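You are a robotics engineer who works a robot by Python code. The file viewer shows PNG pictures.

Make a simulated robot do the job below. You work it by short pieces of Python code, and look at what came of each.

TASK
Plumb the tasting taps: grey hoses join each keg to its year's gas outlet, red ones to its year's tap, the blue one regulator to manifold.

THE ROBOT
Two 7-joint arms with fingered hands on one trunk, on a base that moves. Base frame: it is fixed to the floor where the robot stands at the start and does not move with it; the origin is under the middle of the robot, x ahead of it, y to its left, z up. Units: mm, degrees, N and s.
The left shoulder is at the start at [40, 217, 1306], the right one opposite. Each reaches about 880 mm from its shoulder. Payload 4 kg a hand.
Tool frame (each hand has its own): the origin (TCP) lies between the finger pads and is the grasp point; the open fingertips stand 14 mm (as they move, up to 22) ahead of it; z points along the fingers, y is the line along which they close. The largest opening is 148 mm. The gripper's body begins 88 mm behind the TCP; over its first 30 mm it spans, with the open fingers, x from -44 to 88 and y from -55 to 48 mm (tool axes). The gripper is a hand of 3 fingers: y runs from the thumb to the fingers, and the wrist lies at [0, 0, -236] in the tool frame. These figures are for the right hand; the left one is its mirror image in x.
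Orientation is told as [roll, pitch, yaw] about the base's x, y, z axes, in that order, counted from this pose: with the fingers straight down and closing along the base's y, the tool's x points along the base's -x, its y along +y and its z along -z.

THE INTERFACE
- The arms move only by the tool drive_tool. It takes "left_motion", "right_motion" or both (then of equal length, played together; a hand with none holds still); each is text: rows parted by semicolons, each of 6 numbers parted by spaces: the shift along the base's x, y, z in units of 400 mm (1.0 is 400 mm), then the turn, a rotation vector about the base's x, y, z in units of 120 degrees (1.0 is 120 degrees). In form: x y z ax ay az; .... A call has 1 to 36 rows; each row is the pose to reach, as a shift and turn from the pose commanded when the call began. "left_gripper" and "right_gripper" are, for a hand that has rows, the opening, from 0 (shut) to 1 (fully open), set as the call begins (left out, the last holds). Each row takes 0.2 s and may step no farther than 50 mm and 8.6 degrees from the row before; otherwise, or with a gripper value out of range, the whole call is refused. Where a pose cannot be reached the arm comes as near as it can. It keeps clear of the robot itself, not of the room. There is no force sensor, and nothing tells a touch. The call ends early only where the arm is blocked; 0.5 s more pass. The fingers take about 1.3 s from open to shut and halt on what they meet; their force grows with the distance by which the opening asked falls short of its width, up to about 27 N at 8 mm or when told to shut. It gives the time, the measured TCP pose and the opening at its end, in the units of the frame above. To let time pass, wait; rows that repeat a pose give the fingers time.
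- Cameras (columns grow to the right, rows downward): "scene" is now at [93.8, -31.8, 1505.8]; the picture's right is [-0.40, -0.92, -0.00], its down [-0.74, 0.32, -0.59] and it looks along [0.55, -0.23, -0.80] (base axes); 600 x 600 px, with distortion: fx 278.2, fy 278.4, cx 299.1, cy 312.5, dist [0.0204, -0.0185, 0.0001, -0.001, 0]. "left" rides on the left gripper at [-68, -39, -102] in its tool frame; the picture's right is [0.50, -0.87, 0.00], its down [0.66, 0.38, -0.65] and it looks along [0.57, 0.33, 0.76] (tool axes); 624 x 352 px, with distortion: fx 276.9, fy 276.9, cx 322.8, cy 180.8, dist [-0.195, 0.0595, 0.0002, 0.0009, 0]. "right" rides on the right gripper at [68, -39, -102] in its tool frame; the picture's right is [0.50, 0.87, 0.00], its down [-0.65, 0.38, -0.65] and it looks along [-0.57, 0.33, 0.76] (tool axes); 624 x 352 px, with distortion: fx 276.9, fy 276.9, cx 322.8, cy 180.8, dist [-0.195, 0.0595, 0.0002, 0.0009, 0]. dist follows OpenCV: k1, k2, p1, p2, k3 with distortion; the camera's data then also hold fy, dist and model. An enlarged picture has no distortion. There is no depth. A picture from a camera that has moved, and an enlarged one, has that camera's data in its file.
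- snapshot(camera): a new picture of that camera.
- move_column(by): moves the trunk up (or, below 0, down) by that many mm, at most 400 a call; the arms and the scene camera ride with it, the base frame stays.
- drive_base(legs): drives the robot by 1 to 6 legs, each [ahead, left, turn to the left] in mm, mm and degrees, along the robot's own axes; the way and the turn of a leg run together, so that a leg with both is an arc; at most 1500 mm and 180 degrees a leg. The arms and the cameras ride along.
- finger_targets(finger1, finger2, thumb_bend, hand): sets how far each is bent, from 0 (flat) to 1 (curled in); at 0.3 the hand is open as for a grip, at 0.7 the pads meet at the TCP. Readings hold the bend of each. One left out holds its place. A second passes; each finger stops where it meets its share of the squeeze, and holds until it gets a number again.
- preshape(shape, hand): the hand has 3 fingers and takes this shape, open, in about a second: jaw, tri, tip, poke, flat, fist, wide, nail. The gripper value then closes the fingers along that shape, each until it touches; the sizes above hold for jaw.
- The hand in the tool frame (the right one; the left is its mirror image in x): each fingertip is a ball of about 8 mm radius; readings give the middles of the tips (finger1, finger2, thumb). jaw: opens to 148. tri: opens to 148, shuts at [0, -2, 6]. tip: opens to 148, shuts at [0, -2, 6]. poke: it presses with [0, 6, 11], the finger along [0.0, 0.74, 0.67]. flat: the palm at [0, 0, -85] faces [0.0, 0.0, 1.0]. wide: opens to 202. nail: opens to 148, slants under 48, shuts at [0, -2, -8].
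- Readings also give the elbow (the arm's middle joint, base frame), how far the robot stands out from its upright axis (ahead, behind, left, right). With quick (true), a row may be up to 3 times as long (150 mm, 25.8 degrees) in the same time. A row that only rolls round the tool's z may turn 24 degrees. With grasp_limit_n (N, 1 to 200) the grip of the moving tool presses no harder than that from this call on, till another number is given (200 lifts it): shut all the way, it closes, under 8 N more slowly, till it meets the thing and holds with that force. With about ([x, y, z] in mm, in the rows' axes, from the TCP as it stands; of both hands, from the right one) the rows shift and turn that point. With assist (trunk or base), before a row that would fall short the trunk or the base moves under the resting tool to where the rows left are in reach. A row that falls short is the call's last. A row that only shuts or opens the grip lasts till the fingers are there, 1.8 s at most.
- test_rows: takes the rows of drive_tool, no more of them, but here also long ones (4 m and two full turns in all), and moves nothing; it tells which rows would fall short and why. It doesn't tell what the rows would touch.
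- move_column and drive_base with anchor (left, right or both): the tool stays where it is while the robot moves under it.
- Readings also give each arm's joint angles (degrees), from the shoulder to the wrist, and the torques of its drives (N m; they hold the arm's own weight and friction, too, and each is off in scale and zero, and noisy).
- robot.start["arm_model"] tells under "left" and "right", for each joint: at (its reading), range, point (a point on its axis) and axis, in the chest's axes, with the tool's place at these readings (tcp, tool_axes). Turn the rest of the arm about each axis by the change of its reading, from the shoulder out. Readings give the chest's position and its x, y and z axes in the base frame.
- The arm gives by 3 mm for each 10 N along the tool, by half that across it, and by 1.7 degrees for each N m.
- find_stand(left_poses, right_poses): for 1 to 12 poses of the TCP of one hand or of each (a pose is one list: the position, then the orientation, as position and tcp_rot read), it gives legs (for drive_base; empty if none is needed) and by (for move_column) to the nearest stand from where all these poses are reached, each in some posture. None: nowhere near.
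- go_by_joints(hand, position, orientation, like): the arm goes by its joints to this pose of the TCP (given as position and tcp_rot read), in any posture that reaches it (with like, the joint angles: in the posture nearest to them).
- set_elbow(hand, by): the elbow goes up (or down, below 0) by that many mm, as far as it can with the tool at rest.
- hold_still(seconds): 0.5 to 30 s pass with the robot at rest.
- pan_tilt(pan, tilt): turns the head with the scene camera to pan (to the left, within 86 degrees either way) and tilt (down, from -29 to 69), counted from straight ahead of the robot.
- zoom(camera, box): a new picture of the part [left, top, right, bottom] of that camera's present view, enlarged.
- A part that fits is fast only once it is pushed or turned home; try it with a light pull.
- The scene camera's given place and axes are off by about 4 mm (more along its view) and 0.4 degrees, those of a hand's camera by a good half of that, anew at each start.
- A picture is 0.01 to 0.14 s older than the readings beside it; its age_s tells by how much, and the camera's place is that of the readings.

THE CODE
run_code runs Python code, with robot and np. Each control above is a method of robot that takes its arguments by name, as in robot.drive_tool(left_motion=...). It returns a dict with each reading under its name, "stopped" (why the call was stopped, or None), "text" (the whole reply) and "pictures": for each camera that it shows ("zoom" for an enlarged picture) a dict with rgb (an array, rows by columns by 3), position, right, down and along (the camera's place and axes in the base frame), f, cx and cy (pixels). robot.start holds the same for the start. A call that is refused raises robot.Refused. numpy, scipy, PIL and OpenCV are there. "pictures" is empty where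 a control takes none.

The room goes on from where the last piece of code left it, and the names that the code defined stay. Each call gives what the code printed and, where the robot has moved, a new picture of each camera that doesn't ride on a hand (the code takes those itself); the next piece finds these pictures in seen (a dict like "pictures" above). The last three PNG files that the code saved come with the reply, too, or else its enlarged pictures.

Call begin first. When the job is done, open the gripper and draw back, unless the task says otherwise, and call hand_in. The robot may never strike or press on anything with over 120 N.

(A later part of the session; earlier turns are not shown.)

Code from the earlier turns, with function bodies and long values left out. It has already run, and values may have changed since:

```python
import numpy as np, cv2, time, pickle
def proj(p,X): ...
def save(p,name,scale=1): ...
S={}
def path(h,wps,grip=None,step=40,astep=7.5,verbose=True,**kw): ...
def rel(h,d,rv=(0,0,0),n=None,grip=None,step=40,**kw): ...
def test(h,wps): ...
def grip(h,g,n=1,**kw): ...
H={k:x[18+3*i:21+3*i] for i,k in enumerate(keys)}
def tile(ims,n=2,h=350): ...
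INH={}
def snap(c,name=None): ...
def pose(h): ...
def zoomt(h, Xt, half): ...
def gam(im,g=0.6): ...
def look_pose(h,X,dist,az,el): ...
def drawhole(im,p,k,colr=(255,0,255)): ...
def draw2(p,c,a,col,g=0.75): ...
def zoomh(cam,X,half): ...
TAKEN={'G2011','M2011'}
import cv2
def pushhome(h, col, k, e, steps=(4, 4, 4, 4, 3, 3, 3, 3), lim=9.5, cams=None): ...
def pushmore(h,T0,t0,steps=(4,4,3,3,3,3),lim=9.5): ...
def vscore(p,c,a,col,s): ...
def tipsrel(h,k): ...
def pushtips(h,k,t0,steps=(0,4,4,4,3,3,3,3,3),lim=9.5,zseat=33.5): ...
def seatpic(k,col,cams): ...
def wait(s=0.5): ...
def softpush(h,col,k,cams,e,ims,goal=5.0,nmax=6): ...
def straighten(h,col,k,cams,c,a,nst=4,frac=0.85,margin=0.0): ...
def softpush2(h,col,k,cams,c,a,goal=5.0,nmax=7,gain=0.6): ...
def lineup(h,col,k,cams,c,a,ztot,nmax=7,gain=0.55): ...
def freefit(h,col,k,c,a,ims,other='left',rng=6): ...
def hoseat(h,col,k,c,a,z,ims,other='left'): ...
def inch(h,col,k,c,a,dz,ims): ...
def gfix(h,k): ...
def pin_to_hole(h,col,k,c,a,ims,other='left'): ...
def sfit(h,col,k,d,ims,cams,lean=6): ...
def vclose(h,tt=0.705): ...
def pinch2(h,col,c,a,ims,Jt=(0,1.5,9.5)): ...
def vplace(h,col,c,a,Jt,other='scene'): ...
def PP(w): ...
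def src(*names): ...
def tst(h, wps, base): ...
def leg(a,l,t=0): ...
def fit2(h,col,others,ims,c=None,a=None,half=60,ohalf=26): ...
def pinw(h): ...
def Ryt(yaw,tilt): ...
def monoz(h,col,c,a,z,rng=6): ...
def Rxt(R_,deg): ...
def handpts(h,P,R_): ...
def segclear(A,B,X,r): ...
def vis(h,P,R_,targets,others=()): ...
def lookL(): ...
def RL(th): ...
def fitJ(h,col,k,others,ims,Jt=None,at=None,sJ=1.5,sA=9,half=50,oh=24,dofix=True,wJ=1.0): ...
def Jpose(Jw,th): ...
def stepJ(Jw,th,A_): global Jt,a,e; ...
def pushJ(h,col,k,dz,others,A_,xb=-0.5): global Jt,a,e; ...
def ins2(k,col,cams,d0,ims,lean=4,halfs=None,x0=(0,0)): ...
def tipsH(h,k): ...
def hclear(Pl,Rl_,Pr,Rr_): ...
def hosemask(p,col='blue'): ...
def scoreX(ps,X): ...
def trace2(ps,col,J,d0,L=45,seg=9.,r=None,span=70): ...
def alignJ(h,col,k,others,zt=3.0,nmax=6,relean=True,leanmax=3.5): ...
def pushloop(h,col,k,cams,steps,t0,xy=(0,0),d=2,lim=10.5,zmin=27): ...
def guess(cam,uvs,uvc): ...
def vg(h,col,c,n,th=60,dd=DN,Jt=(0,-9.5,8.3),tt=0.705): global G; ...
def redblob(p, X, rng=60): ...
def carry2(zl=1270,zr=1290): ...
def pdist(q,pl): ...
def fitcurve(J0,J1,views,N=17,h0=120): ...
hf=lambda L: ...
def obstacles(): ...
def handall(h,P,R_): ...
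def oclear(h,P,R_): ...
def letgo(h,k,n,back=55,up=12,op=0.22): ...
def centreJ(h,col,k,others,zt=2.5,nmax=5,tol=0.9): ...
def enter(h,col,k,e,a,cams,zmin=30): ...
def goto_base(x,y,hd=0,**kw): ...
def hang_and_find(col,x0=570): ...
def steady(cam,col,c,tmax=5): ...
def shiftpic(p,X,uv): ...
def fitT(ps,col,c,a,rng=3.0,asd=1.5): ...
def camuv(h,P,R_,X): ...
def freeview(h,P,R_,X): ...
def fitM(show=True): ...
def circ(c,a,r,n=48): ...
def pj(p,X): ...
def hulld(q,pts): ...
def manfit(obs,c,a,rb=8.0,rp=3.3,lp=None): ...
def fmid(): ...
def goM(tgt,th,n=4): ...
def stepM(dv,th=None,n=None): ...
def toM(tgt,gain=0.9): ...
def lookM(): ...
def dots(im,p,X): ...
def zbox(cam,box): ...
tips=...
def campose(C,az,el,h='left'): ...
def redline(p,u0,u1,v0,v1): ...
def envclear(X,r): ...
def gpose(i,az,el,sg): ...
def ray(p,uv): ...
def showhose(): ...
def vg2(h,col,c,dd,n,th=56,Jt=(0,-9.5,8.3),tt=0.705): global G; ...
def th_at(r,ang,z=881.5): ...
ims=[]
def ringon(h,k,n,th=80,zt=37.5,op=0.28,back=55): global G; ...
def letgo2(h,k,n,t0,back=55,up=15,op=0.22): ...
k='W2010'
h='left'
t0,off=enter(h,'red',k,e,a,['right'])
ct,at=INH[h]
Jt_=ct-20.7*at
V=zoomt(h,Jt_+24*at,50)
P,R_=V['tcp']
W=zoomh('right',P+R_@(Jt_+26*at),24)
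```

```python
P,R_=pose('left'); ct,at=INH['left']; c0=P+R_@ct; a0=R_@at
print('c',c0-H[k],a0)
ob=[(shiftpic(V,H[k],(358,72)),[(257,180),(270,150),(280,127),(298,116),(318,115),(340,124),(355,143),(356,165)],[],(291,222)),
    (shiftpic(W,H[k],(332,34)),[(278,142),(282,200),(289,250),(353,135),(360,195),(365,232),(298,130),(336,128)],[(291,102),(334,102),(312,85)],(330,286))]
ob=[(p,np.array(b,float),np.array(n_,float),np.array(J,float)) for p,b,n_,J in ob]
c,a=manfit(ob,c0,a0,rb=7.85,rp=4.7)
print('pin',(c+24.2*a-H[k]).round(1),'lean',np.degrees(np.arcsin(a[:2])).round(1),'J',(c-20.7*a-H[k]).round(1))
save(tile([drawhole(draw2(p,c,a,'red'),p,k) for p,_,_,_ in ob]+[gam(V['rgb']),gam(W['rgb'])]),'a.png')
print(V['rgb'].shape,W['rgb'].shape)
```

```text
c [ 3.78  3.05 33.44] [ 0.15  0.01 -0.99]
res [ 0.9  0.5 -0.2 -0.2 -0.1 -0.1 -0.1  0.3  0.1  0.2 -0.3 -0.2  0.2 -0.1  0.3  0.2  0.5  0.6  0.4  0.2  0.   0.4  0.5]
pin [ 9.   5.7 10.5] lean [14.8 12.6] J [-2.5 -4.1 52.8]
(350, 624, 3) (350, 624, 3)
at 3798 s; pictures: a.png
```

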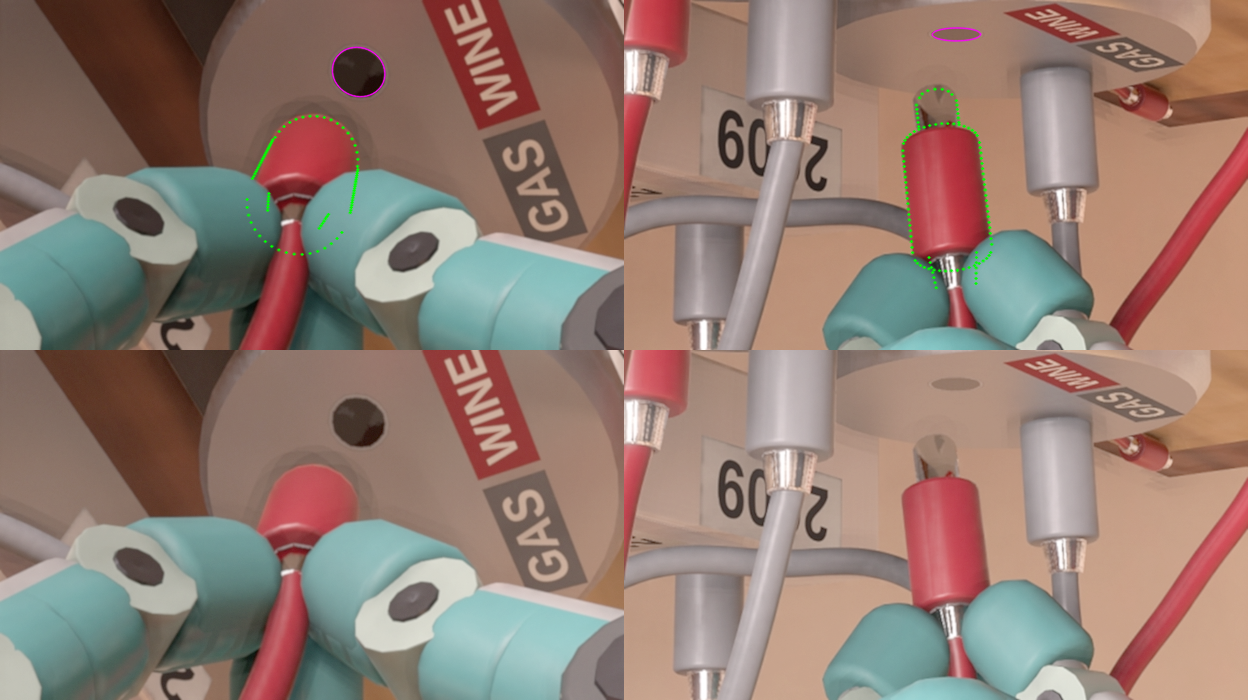

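```python
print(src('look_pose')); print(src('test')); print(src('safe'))
W1=zoomh('right',c0,26)
for az in (35,25,15):
    for el,dist in ((13,380),(20,380)):
        lp=look_pose('right',H[k]+[0,0,20],dist,az,el); print(az,el,lp[0].round(0),test('right',[lp]))
save(cv2.resize(cv2.rotate(gam(W1['rgb']),cv2.ROTATE_180),None,fx=2,fy=2),'a.png')
```

```text
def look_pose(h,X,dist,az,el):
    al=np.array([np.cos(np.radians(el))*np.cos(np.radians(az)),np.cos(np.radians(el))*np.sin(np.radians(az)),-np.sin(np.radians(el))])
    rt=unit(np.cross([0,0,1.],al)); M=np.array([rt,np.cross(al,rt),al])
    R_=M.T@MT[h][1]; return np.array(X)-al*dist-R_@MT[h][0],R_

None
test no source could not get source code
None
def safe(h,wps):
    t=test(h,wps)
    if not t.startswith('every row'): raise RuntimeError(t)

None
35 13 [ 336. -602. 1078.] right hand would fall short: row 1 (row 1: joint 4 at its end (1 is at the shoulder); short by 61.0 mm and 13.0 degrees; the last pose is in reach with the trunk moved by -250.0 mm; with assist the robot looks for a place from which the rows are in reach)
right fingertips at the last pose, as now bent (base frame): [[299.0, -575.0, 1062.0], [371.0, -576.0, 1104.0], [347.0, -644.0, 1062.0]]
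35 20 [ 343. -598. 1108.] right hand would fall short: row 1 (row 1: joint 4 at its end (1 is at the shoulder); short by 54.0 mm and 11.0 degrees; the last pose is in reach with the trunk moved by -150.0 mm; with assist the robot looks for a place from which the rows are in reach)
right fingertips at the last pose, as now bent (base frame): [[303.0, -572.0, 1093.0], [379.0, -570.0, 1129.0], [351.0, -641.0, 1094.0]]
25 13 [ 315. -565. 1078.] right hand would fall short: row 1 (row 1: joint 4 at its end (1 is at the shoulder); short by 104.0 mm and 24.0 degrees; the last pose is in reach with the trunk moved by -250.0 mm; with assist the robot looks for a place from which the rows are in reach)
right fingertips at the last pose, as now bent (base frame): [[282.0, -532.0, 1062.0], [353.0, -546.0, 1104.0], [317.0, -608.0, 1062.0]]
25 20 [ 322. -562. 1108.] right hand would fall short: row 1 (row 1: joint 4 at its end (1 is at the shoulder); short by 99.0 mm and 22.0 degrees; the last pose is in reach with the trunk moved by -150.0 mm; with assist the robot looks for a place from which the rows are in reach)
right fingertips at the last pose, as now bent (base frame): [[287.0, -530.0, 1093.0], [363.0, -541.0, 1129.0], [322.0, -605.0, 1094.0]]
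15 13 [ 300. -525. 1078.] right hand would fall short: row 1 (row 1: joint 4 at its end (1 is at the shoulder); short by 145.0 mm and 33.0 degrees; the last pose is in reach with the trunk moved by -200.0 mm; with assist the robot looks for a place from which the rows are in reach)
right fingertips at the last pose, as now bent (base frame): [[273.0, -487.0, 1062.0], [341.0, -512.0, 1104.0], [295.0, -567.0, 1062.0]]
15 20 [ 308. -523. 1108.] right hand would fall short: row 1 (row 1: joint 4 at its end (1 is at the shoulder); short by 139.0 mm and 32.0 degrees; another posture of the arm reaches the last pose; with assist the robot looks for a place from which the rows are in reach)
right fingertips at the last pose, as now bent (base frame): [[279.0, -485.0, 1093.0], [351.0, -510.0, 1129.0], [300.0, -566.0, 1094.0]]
at 3798 s; pictures: scene, a.png
```

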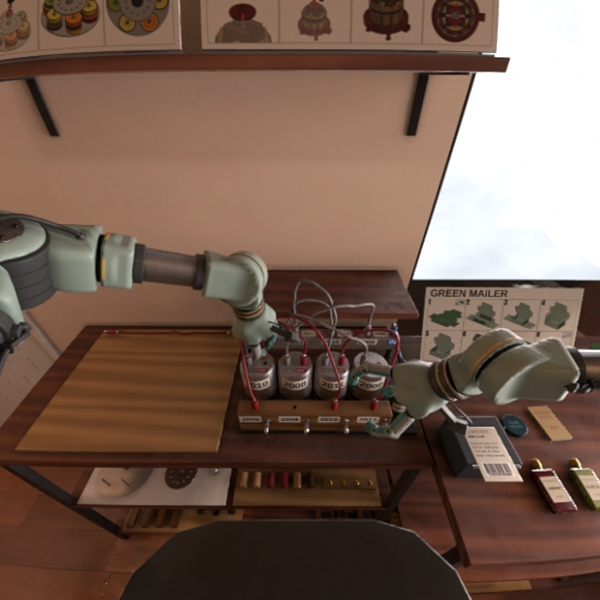

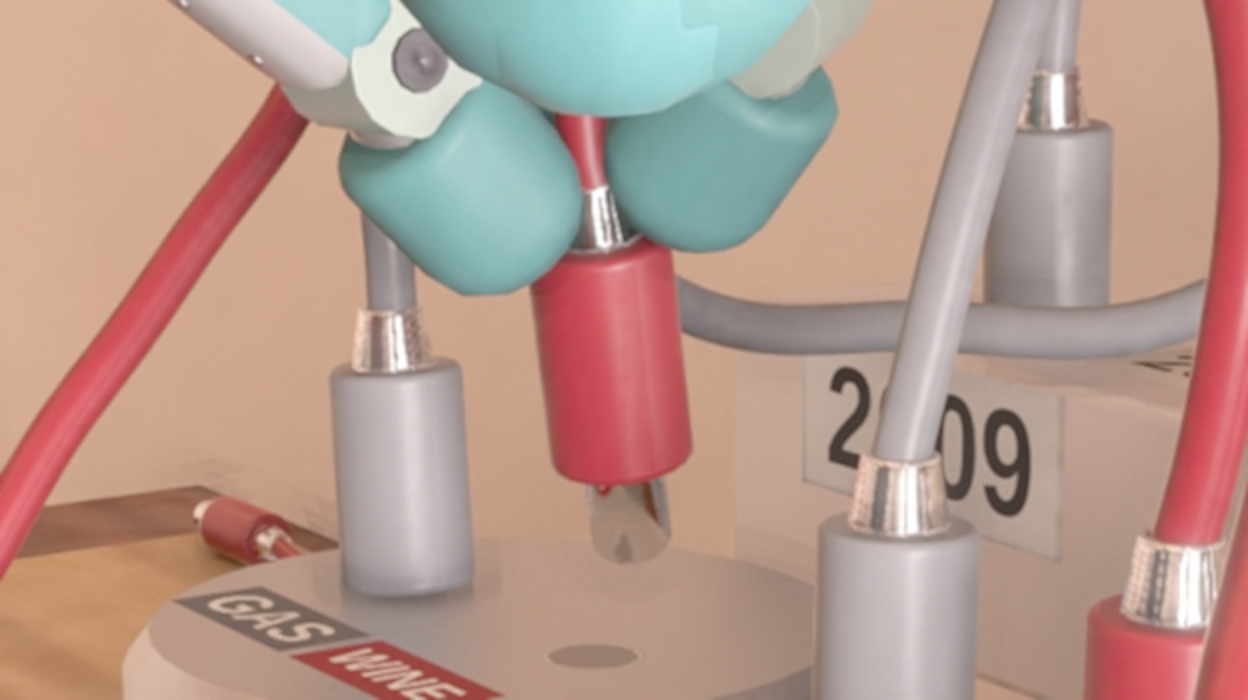

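```python
rel('left',[-6,-3.5,-4],n=4); wait(0.8)
P,R_=pose('left'); ct,at=INH['left']; c0=P+R_@ct; a0=R_@at
V=zoomh('left',H[k]+[0,0,20],45); W=zoomh('right',H[k]+[0,0,24],22); Z=zoomh('scene',H[k]+[0,0,24],22)
print(tipsH(h,k).round(1), S['left_joint torques'][0])
save(tile([gam(V['rgb']),cv2.rotate(gam(W['rgb']),cv2.ROTATE_180)]),'a.png'); save(gam(Z['rgb']),'b.png')
```

```text
left no holes
[[  1.8  -8.5  51.3]
 [ -0.3   7.4  52.4]
 [-13.6   0.6  47. ]] 16.88
at 3800 s; pictures: scene, a.png, b.png
```

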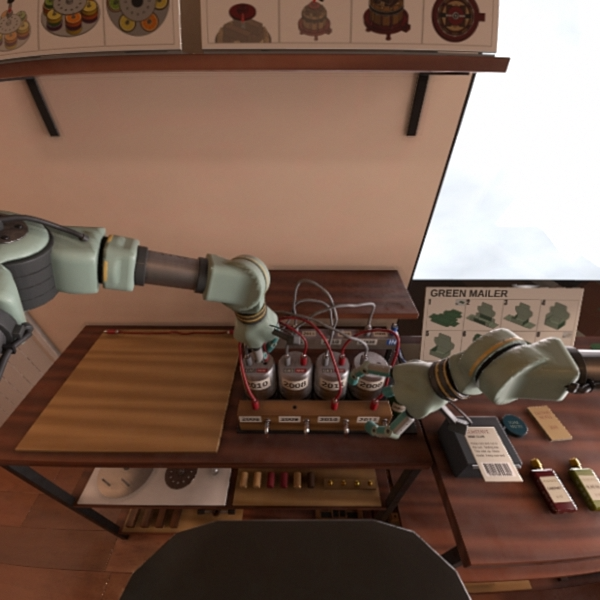

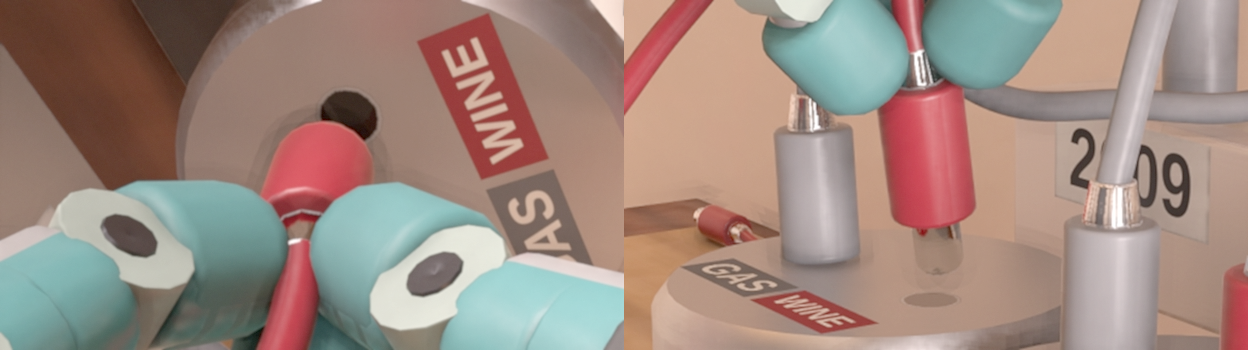

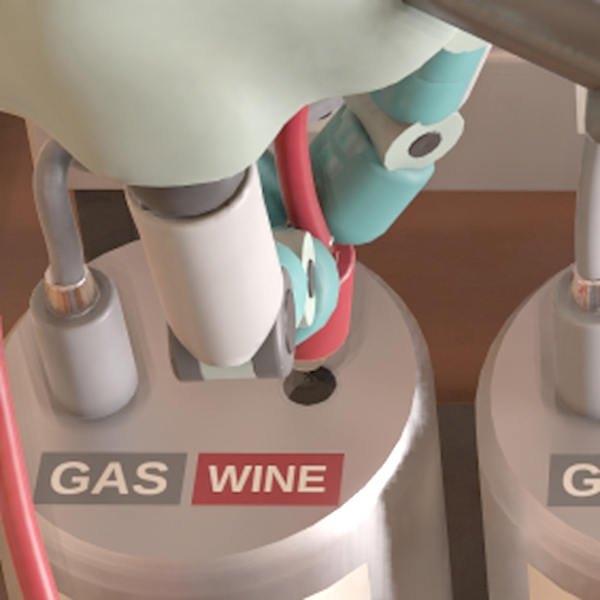

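```python
t0=S['left_joint torques'][0]
rel('left',[-0.8,0.6,-4],n=3); rel('left',[0.8,0,-4.5],n=3); wait(0.7)
def three():
    V=zoomh('left',H[k]+[0,0,20],45); W=zoomh('right',H[k]+[0,0,24],22); Z=zoomh('scene',H[k]+[0,0,24],22)
    print(tipsH(h,k).round(1).ravel(), 'dtq',t0-S[h+'_joint torques'][0])
    save(np.hstack([cv2.rotate(gam(W['rgb']),cv2.ROTATE_180),cv2.resize(gam(Z['rgb']),(350,350)),gam(V['rgb'])[:,150:480]]),'a.png')
three()
```

```text
left no holes
[  0.4  -8.6  47.   -1.7   7.3  48.  -15.    0.5  42.7] dtq 0.39000000000000057
at 3803 s; pictures: scene, a.png
```

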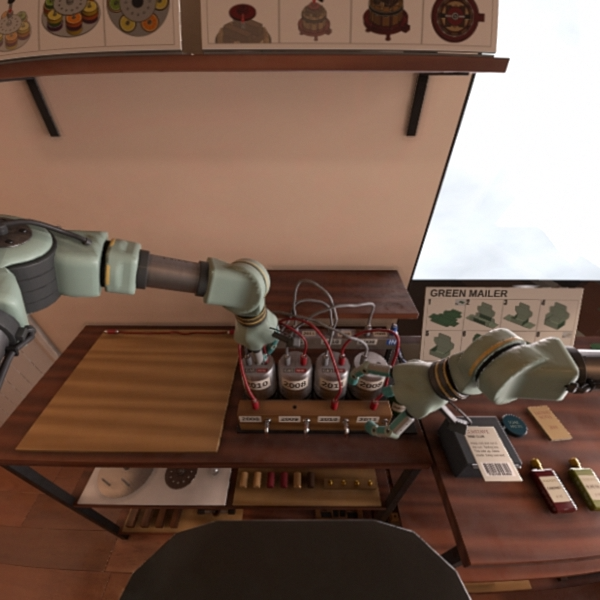

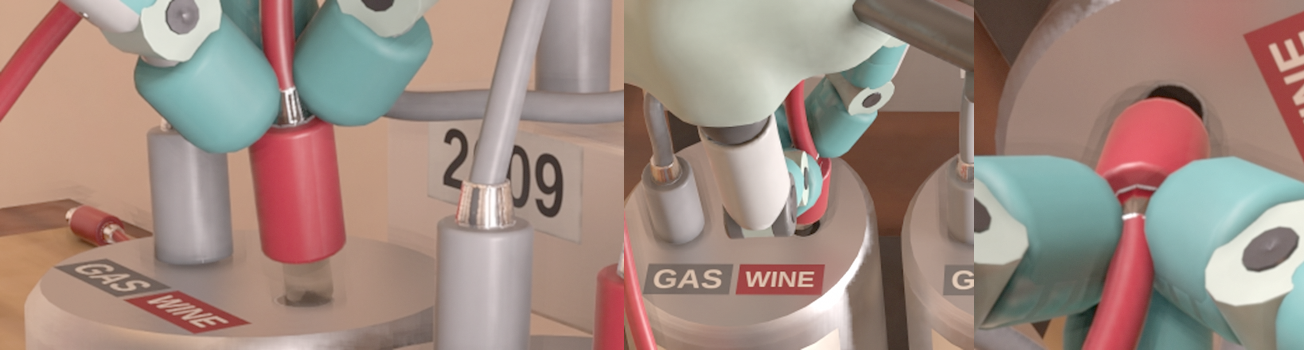

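```python
rel('left',[1.5,0,-2.5],n=3); wait(0.6); print(tipsH(h,k).mean(0).round(1),t0-S[h+'_joint torques'][0])
d,A_=pushloop(h,'red',k,['left','right'],[2,2,2],t0,xy=(-2,0),d=4,zmin=30,lim=9)
three()
```

```text
left no holes
[-5.5 -1.6 44.1] 2.169999999999998
left no holes
left no holes
 tips [-6.3 -1.1 44.9] dtq 3.8 [ -8.3   5.7   7.1   6.3   3.6   5.2  -0.4 -10.    6.2] left no holes
W2010 depth 1.6 lean 4.4 1.3 J [-3.1 -1.  43.2] sc [11, 33]
left no holes
[ -0.3  -8.6  45.7  -2.8   6.1  46.4 -15.8  -0.8  42.4] dtq 3.7799999999999994
at 3806 s; pictures: scene, a.png
```

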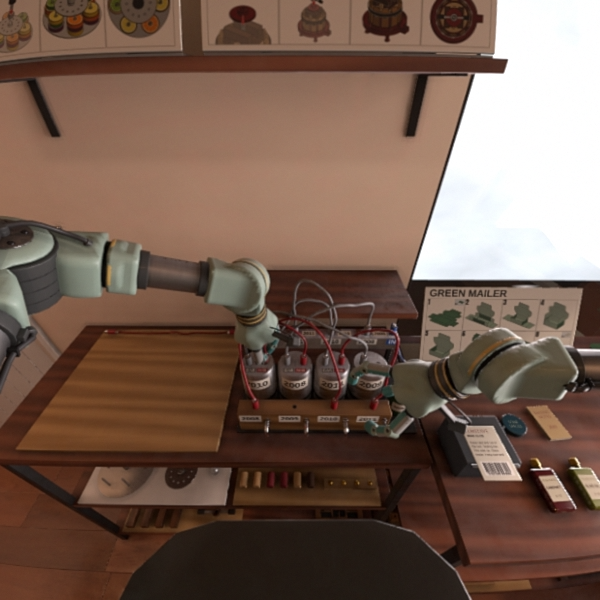

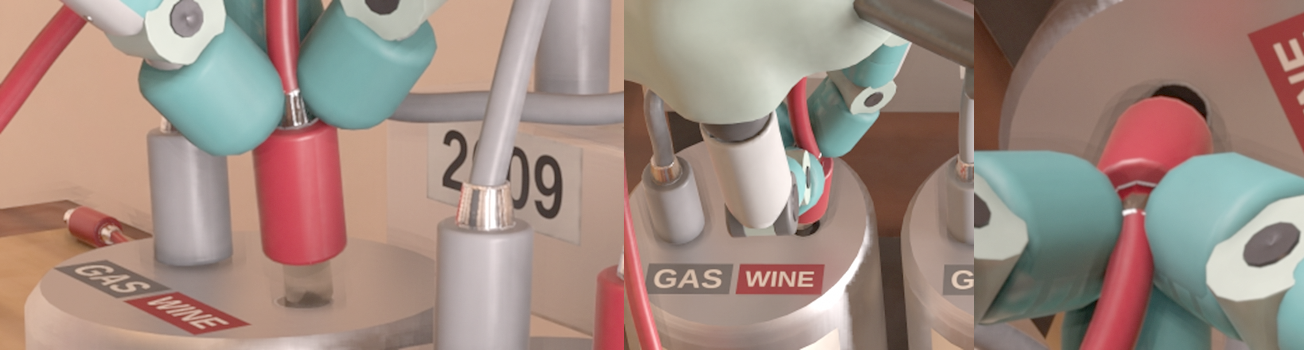

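```python
rel('left',[2.5,0.8,0],n=3); wait(0.6); print(tipsH(h,k).mean(0).round(1),t0-S[h+'_joint torques'][0])
rel('left',[0,0,-2],n=3); wait(0.6); print(tipsH(h,k).mean(0).round(1),t0-S[h+'_joint torques'][0])
three()
save(cv2.resize(cv2.rotate(gam(zoomh('right',H[k]+[0,0,10],10)['rgb']),cv2.ROTATE_180),None,fx=1.5,fy=1.5),'b.png')
```

```text
left no holes
[-3.2 -1.5 43.3] 3.709999999999999
left no holes
[-3.3 -1.1 43.9] 5.279999999999999
left no holes
[  2.5  -8.4  45.6  -0.3   5.3  44.6 -12.2  -0.1  41.5] dtq 5.279999999999999
at 3809 s; pictures: scene, a.png, b.png
```

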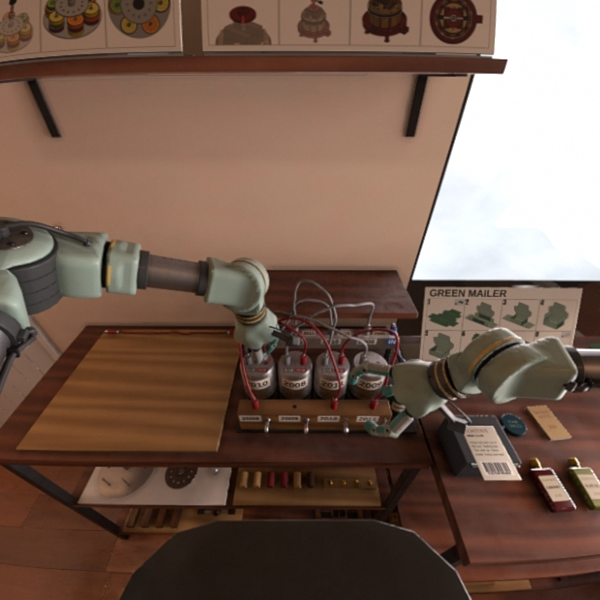

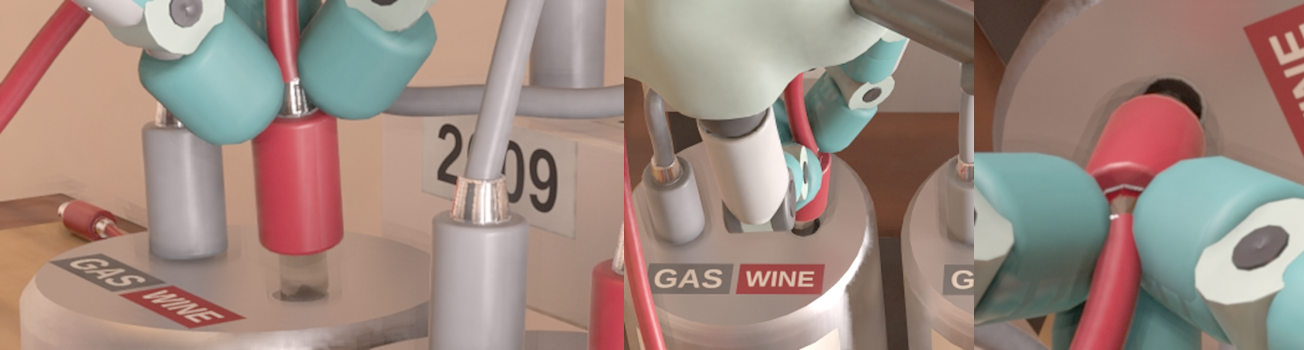

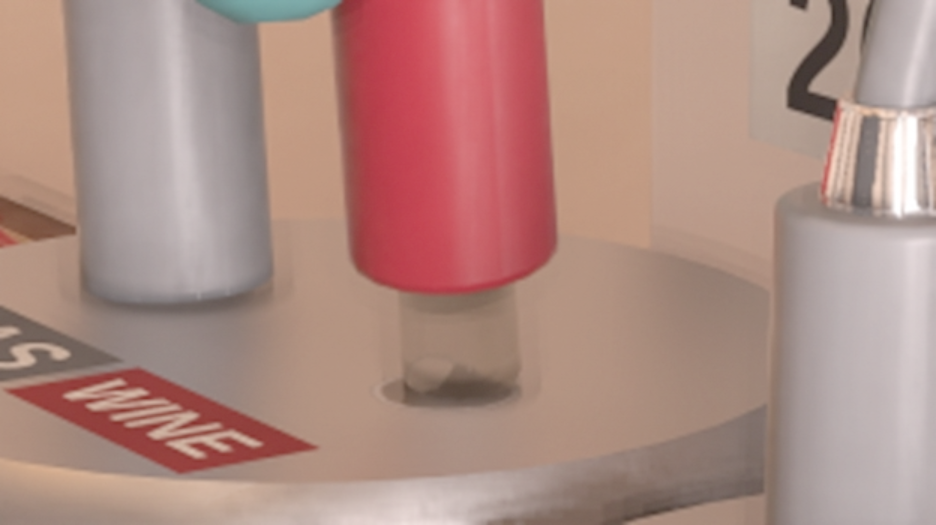

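```python
import inspect
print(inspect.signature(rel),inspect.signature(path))
from scipy.spatial.transform import Rotation as Rot
rel('left',[0,0,3],n=2); wait(0.5); print(tipsH(h,k).mean(0).round(1),t0-S[h+'_joint torques'][0])
P,R_=pose('left'); Jw=P+R_@np.array([0,0,6.])
Rn=Rot.from_rotvec([0,np.radians(5),0]).as_matrix()@R_
path('left',[(Jw+[-0.5,0.8,0]-Rn@np.array([0,0,6.]),Rn)],step=3,verbose=False); wait(0.7)
three()
save(cv2.resize(cv2.rotate(gam(zoomh('right',H[k]+[0,0,10],10)['rgb']),cv2.ROTATE_180),None,fx=1.5,fy=1.5),'b.png')
```

```text
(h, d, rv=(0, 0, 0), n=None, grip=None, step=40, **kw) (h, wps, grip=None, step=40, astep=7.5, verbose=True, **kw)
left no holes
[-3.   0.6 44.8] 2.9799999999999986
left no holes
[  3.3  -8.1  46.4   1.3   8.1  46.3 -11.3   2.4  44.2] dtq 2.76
at 3812 s; pictures: scene, a.png, b.png
```

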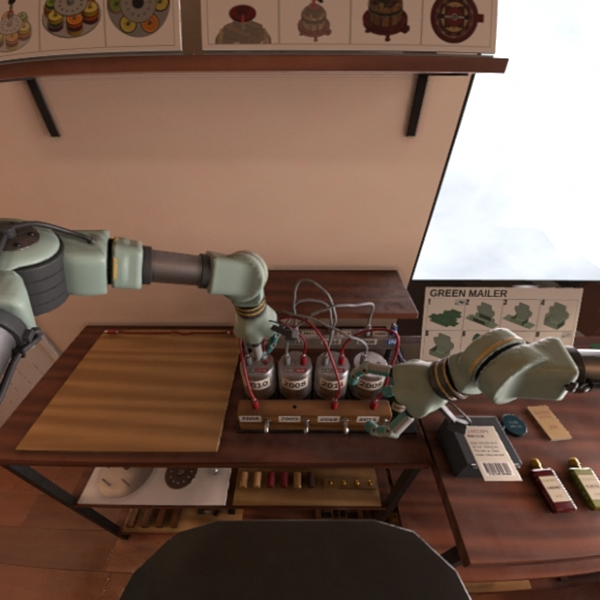

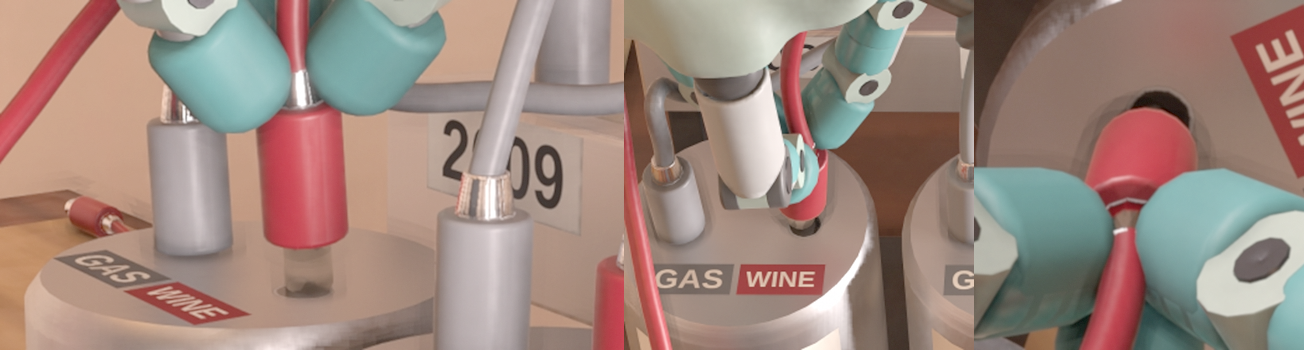

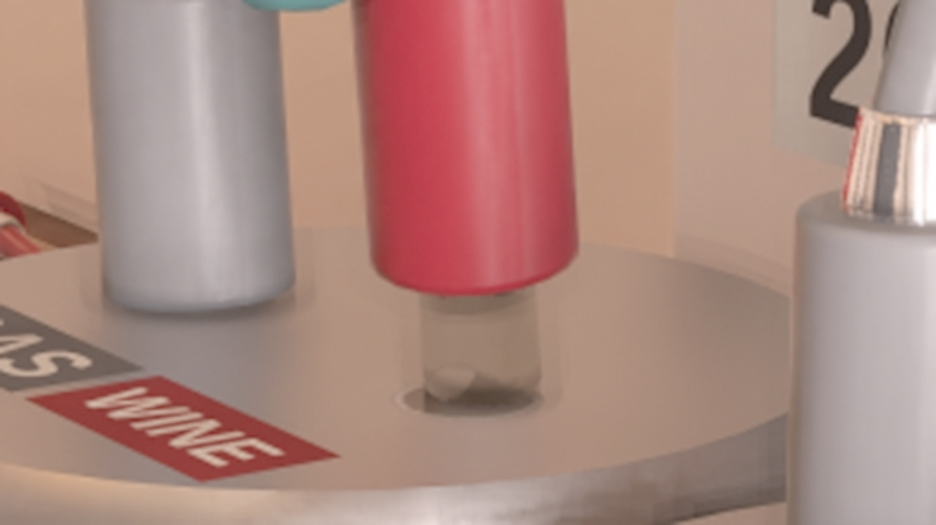

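```python
rel('left',[-1,0,2.5],n=2); wait(0.5); rel('left',[-1.8,0,0],n=2); wait(0.7)
def four():
    three()
    save(np.hstack([cv2.resize(cv2.rotate(gam(zoomh('right',H[k]+[0,0,10],10)['rgb']),cv2.ROTATE_180),None,fx=1.2,fy=1.2),cv2.resize(gam(zoomh('scene',H[k]+[0,0,8],9)['rgb']),(420,420))]),'b.png')
four()
```

```text
left no holes
[  1.5  -6.4  43.7  -0.1   8.7  45.2 -13.1   2.2  41.8] dtq 1.4799999999999986
at 3814 s; pictures: scene, a.png, b.png
```

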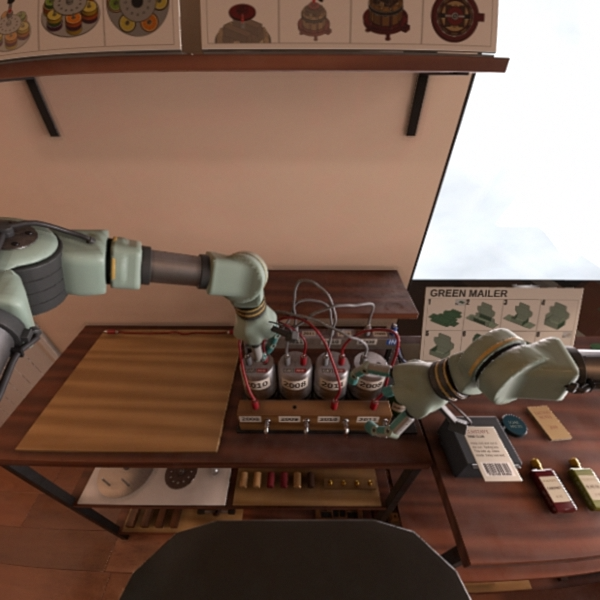

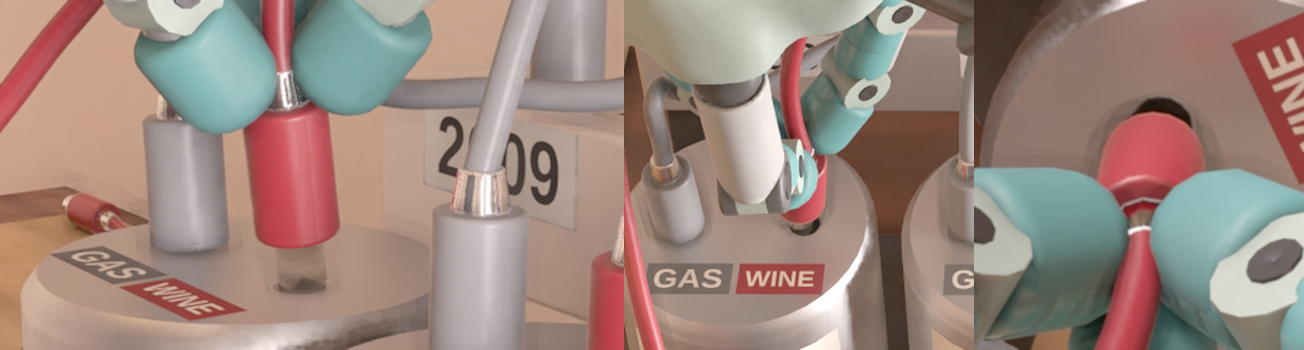

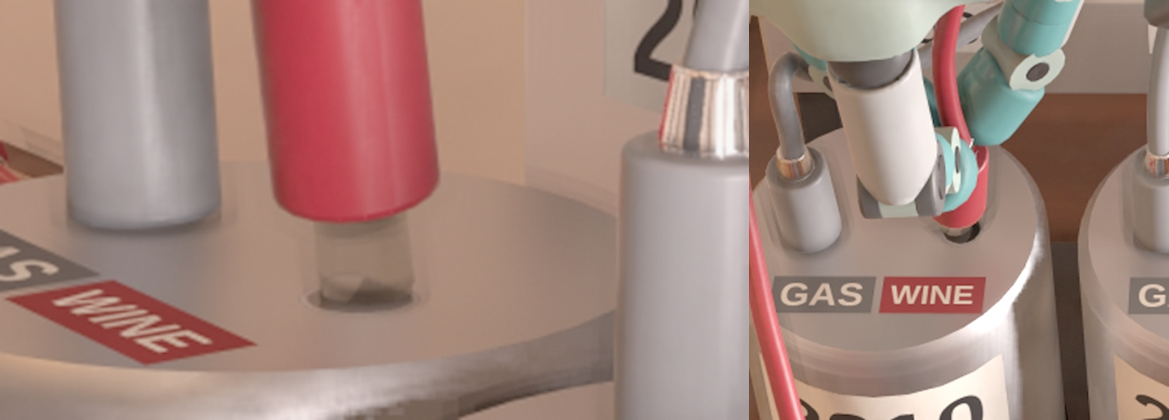

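```python
rel('left',[0,0,3.5],n=2); wait(0.8); four()
```

```text
left no holes
[  1.3  -5.   44.9  -0.3   9.9  46.  -13.3   3.4  42.6] dtq -0.40000000000000213
at 3816 s; pictures: scene, a.png, b.png
```

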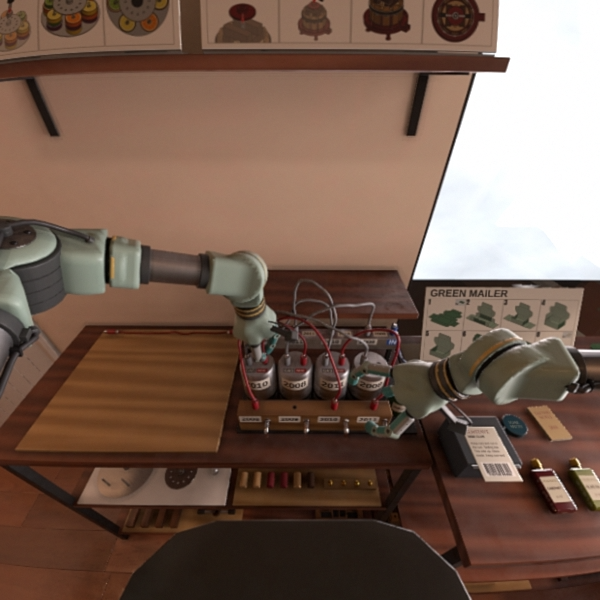

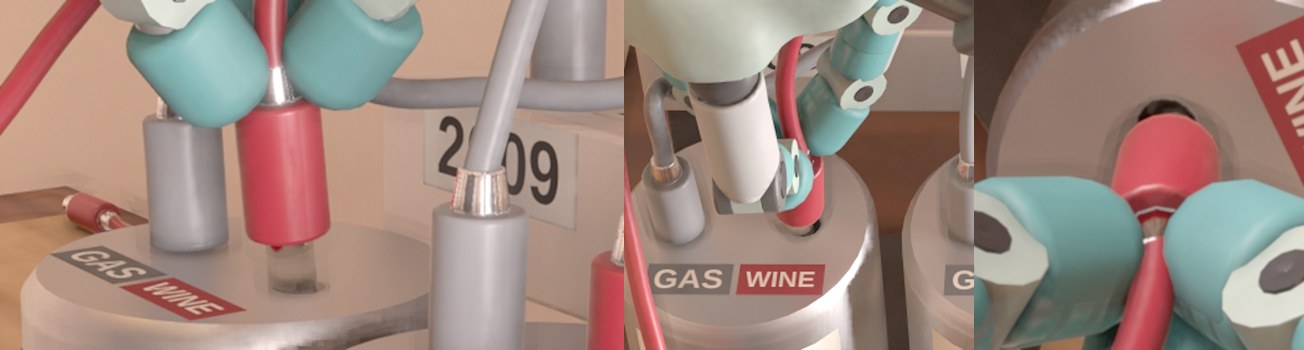

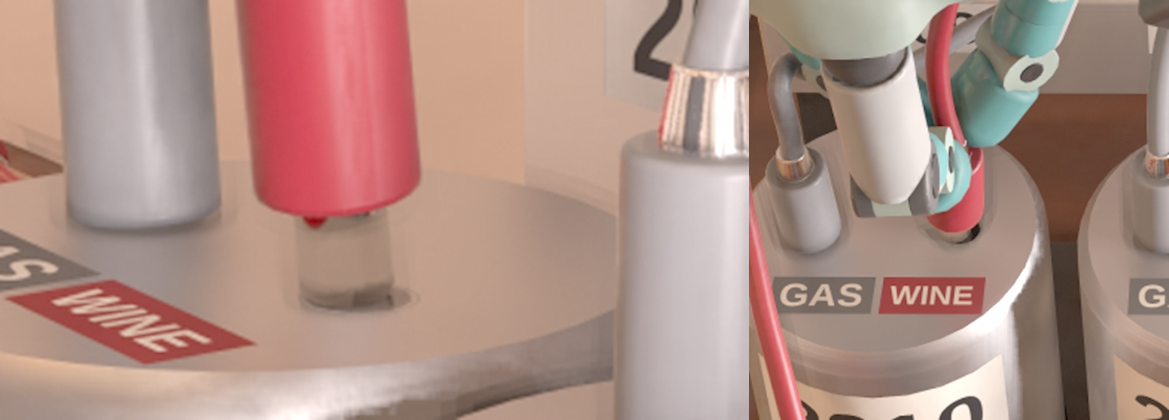

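```python
rel('left',[0.3,-1.2,0.3],n=2); wait(0.8)
im1=np.hstack([cv2.rotate(gam(zoomh('right',H[k]+[0,0,8],9)['rgb']),cv2.ROTATE_180),cv2.resize(gam(zoomh('scene',H[k]+[0,0,8],9)['rgb']),(350,350))])
rel('left',[0,0,-4],n=3); wait(0.7); four(); save(im1,'c.png')
```

```text
left no holes
[  1.9  -4.5  45.5  -0.1   9.2  45.5 -12.6   2.3  41. ] dtq 0.6400000000000006
at 3820 s; pictures: scene, a.png, b.png, c.png
```

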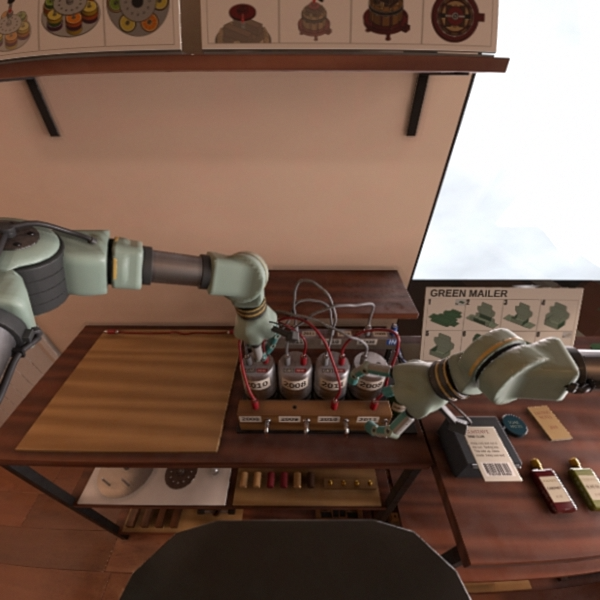

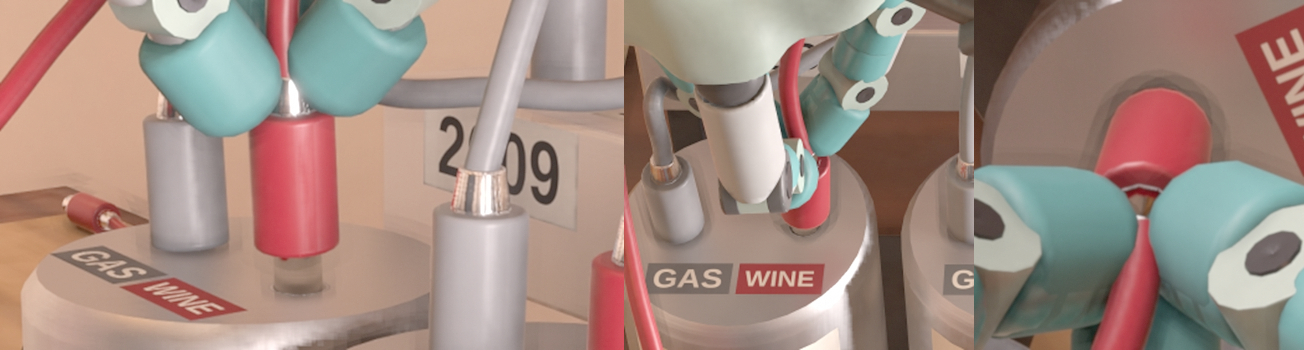

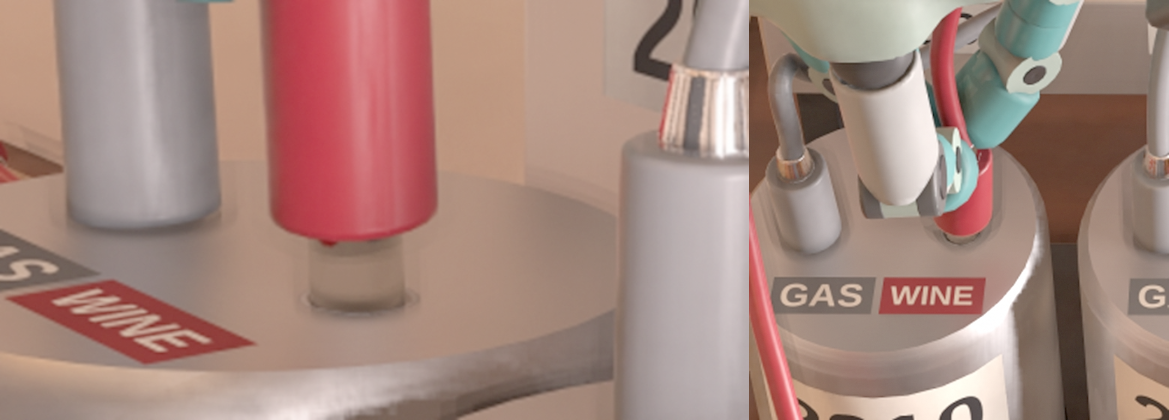

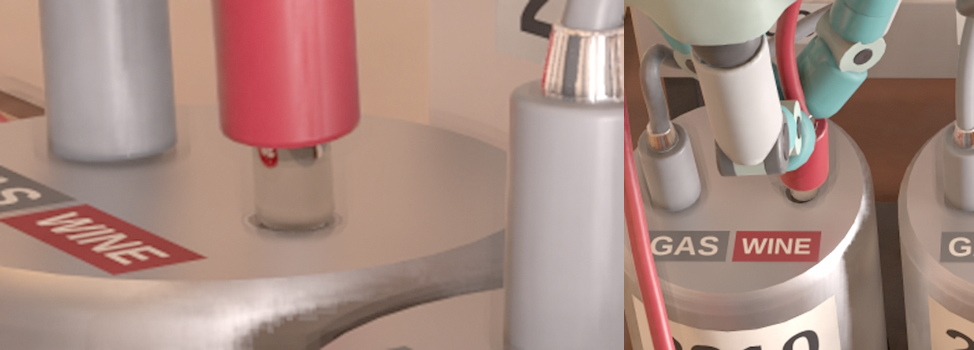

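```python
for i in range(4):
    rel('left',[0.5 if i<3 else 0,0,-2.2],n=3); wait(0.5); dt=t0-S[h+'_joint torques'][0]
    print(tipsH(h,k).mean(0).round(1),'dtq %.1f'%dt,tips(h).ravel())
    if dt>6: break
four()
```

```text
left no holes
[-3.7  0.9 43.8] dtq 2.0 [-6.9  3.4  5.7  7.   3.8  4.7  0.3 -9.5  6.2]
left no holes
[-3.7  2.4 42. ] dtq 3.4 [-6.9  3.4  5.7  7.   3.8  4.7  0.3 -9.5  6.2]
left no holes
[-3.3  2.1 41.8] dtq 4.1 [-6.9  3.4  5.7  7.   3.8  4.7  0.3 -9.5  6.2]
left no holes
[-3.7  1.5 40.3] dtq 5.4 [-7.9  4.1  6.3  6.9  2.7  4.9  0.3 -9.5  6.2]
left no holes
[  1.3  -6.1  40.9  -0.3   8.7  41.4 -12.1   1.9  38.5] dtq 5.409999999999998
at 3826 s; pictures: scene, a.png, b.png
```

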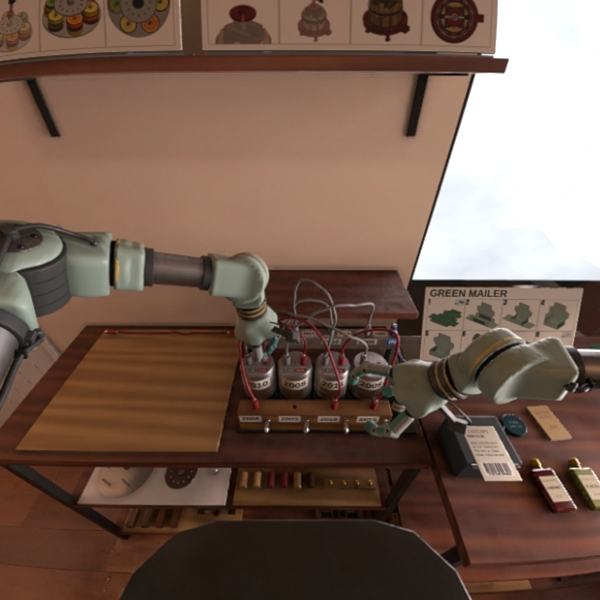

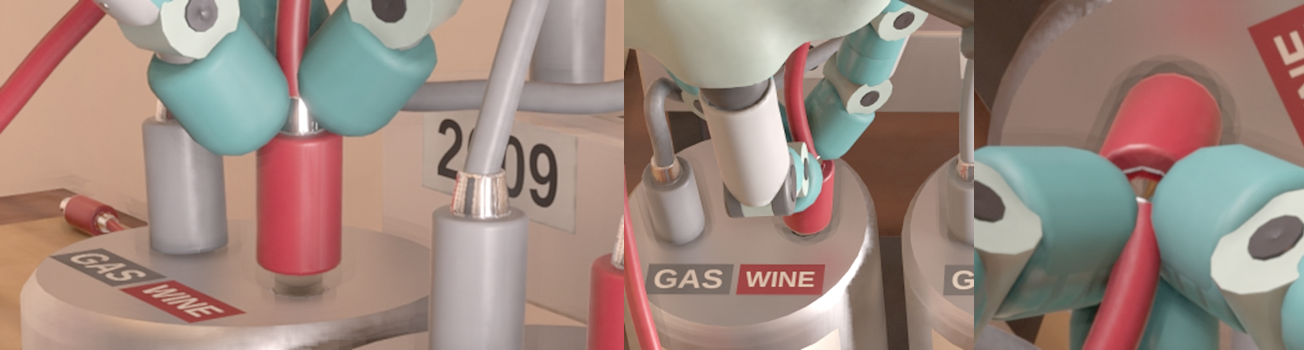

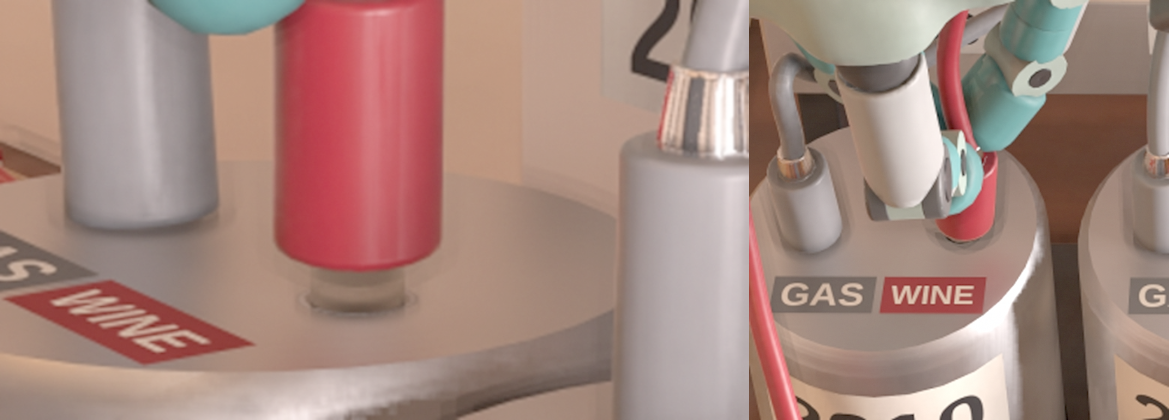

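```python
for i in range(5):
    rel('left',[0.2,0.7,-2.2],n=3); wait(0.5); dt=t0-S[h+'_joint torques'][0]; m=tipsH(h,k).mean(0)
    print(m.round(1),'dtq %.1f'%dt,tips(h).ravel())
    if dt>8.5 or m[2]<33: break
four()
```

```text
left no holes
[-1.8  1.9 40.3] dtq 8.3 [-7.9  4.1  6.3  6.9  2.7  4.9  0.3 -9.5  6.2]
left no holes
[-2.1  0.3 39.4] dtq 8.3 [-8.1  4.3  6.   6.9  2.7  4.9  0.3 -9.5  6.2]
left no holes
[-1.   1.9 34.7] dtq 5.6 [ -8.1   4.3   6.    6.5   4.1   5.2   0.4 -10.8   6.6]
left no holes
[-0.5  3.7 33.5] dtq 7.9 [ -8.1   4.3   6.    6.5   4.1   5.2   0.4 -10.8   6.6]
left no holes
[-0.2  4.8 34.5] dtq 9.2 [ -8.1   4.3   6.    6.4   3.7   4.6  -0.6 -10.1   7.3]
left no holes
[ 4.8 -2.5 35.7  3.9 12.  36.2 -9.2  4.7 31.6] dtq 9.16
at 3833 s; pictures: scene, a.png, b.png
```

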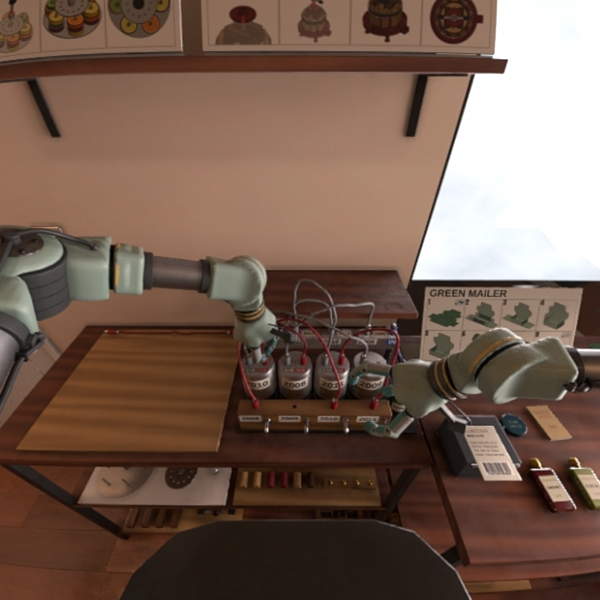

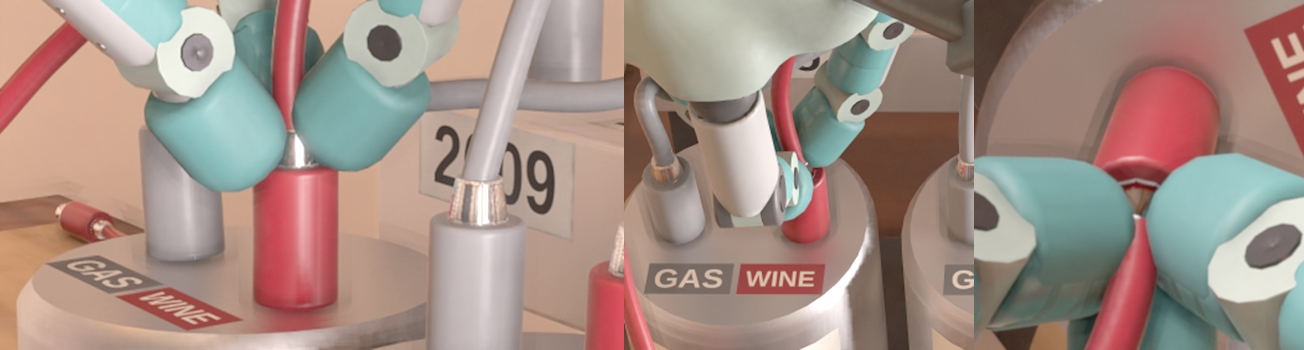

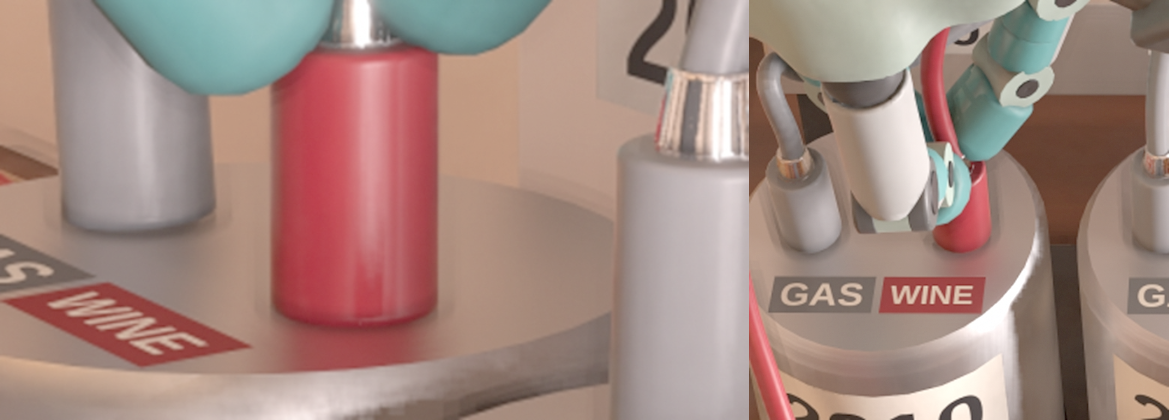

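```python
for i in range(6):
    rel(h,[0,-0.6,3],n=2); wait(0.4); dt=t0-S[h+'_joint torques'][0]
    if dt<2.5: break
print(i,dt,tipsH(h,k).mean(0).round(1)); grip(h,0.22,3); wait(0.5); rel(h,[0,0,6],n=2); wait(0.5); TAKEN.add(k)
save(gam(zoomh('scene',H[k]+[0,-50,70],130)['rgb']),'a.png'); save(cv2.resize(cv2.rotate(gam(zoomh('right',H[k]+[0,-30,70],110)['rgb']),cv2.ROTATE_180),None,fx=1.6,fy=1.6),'b.png'); save(gam(snap('left')['rgb']),'c.png')
```

```text
left no holes
2 2.1499999999999986 [-0.   4.9 33.9]
at 3841 s; pictures: scene, a.png, b.png, c.png
```

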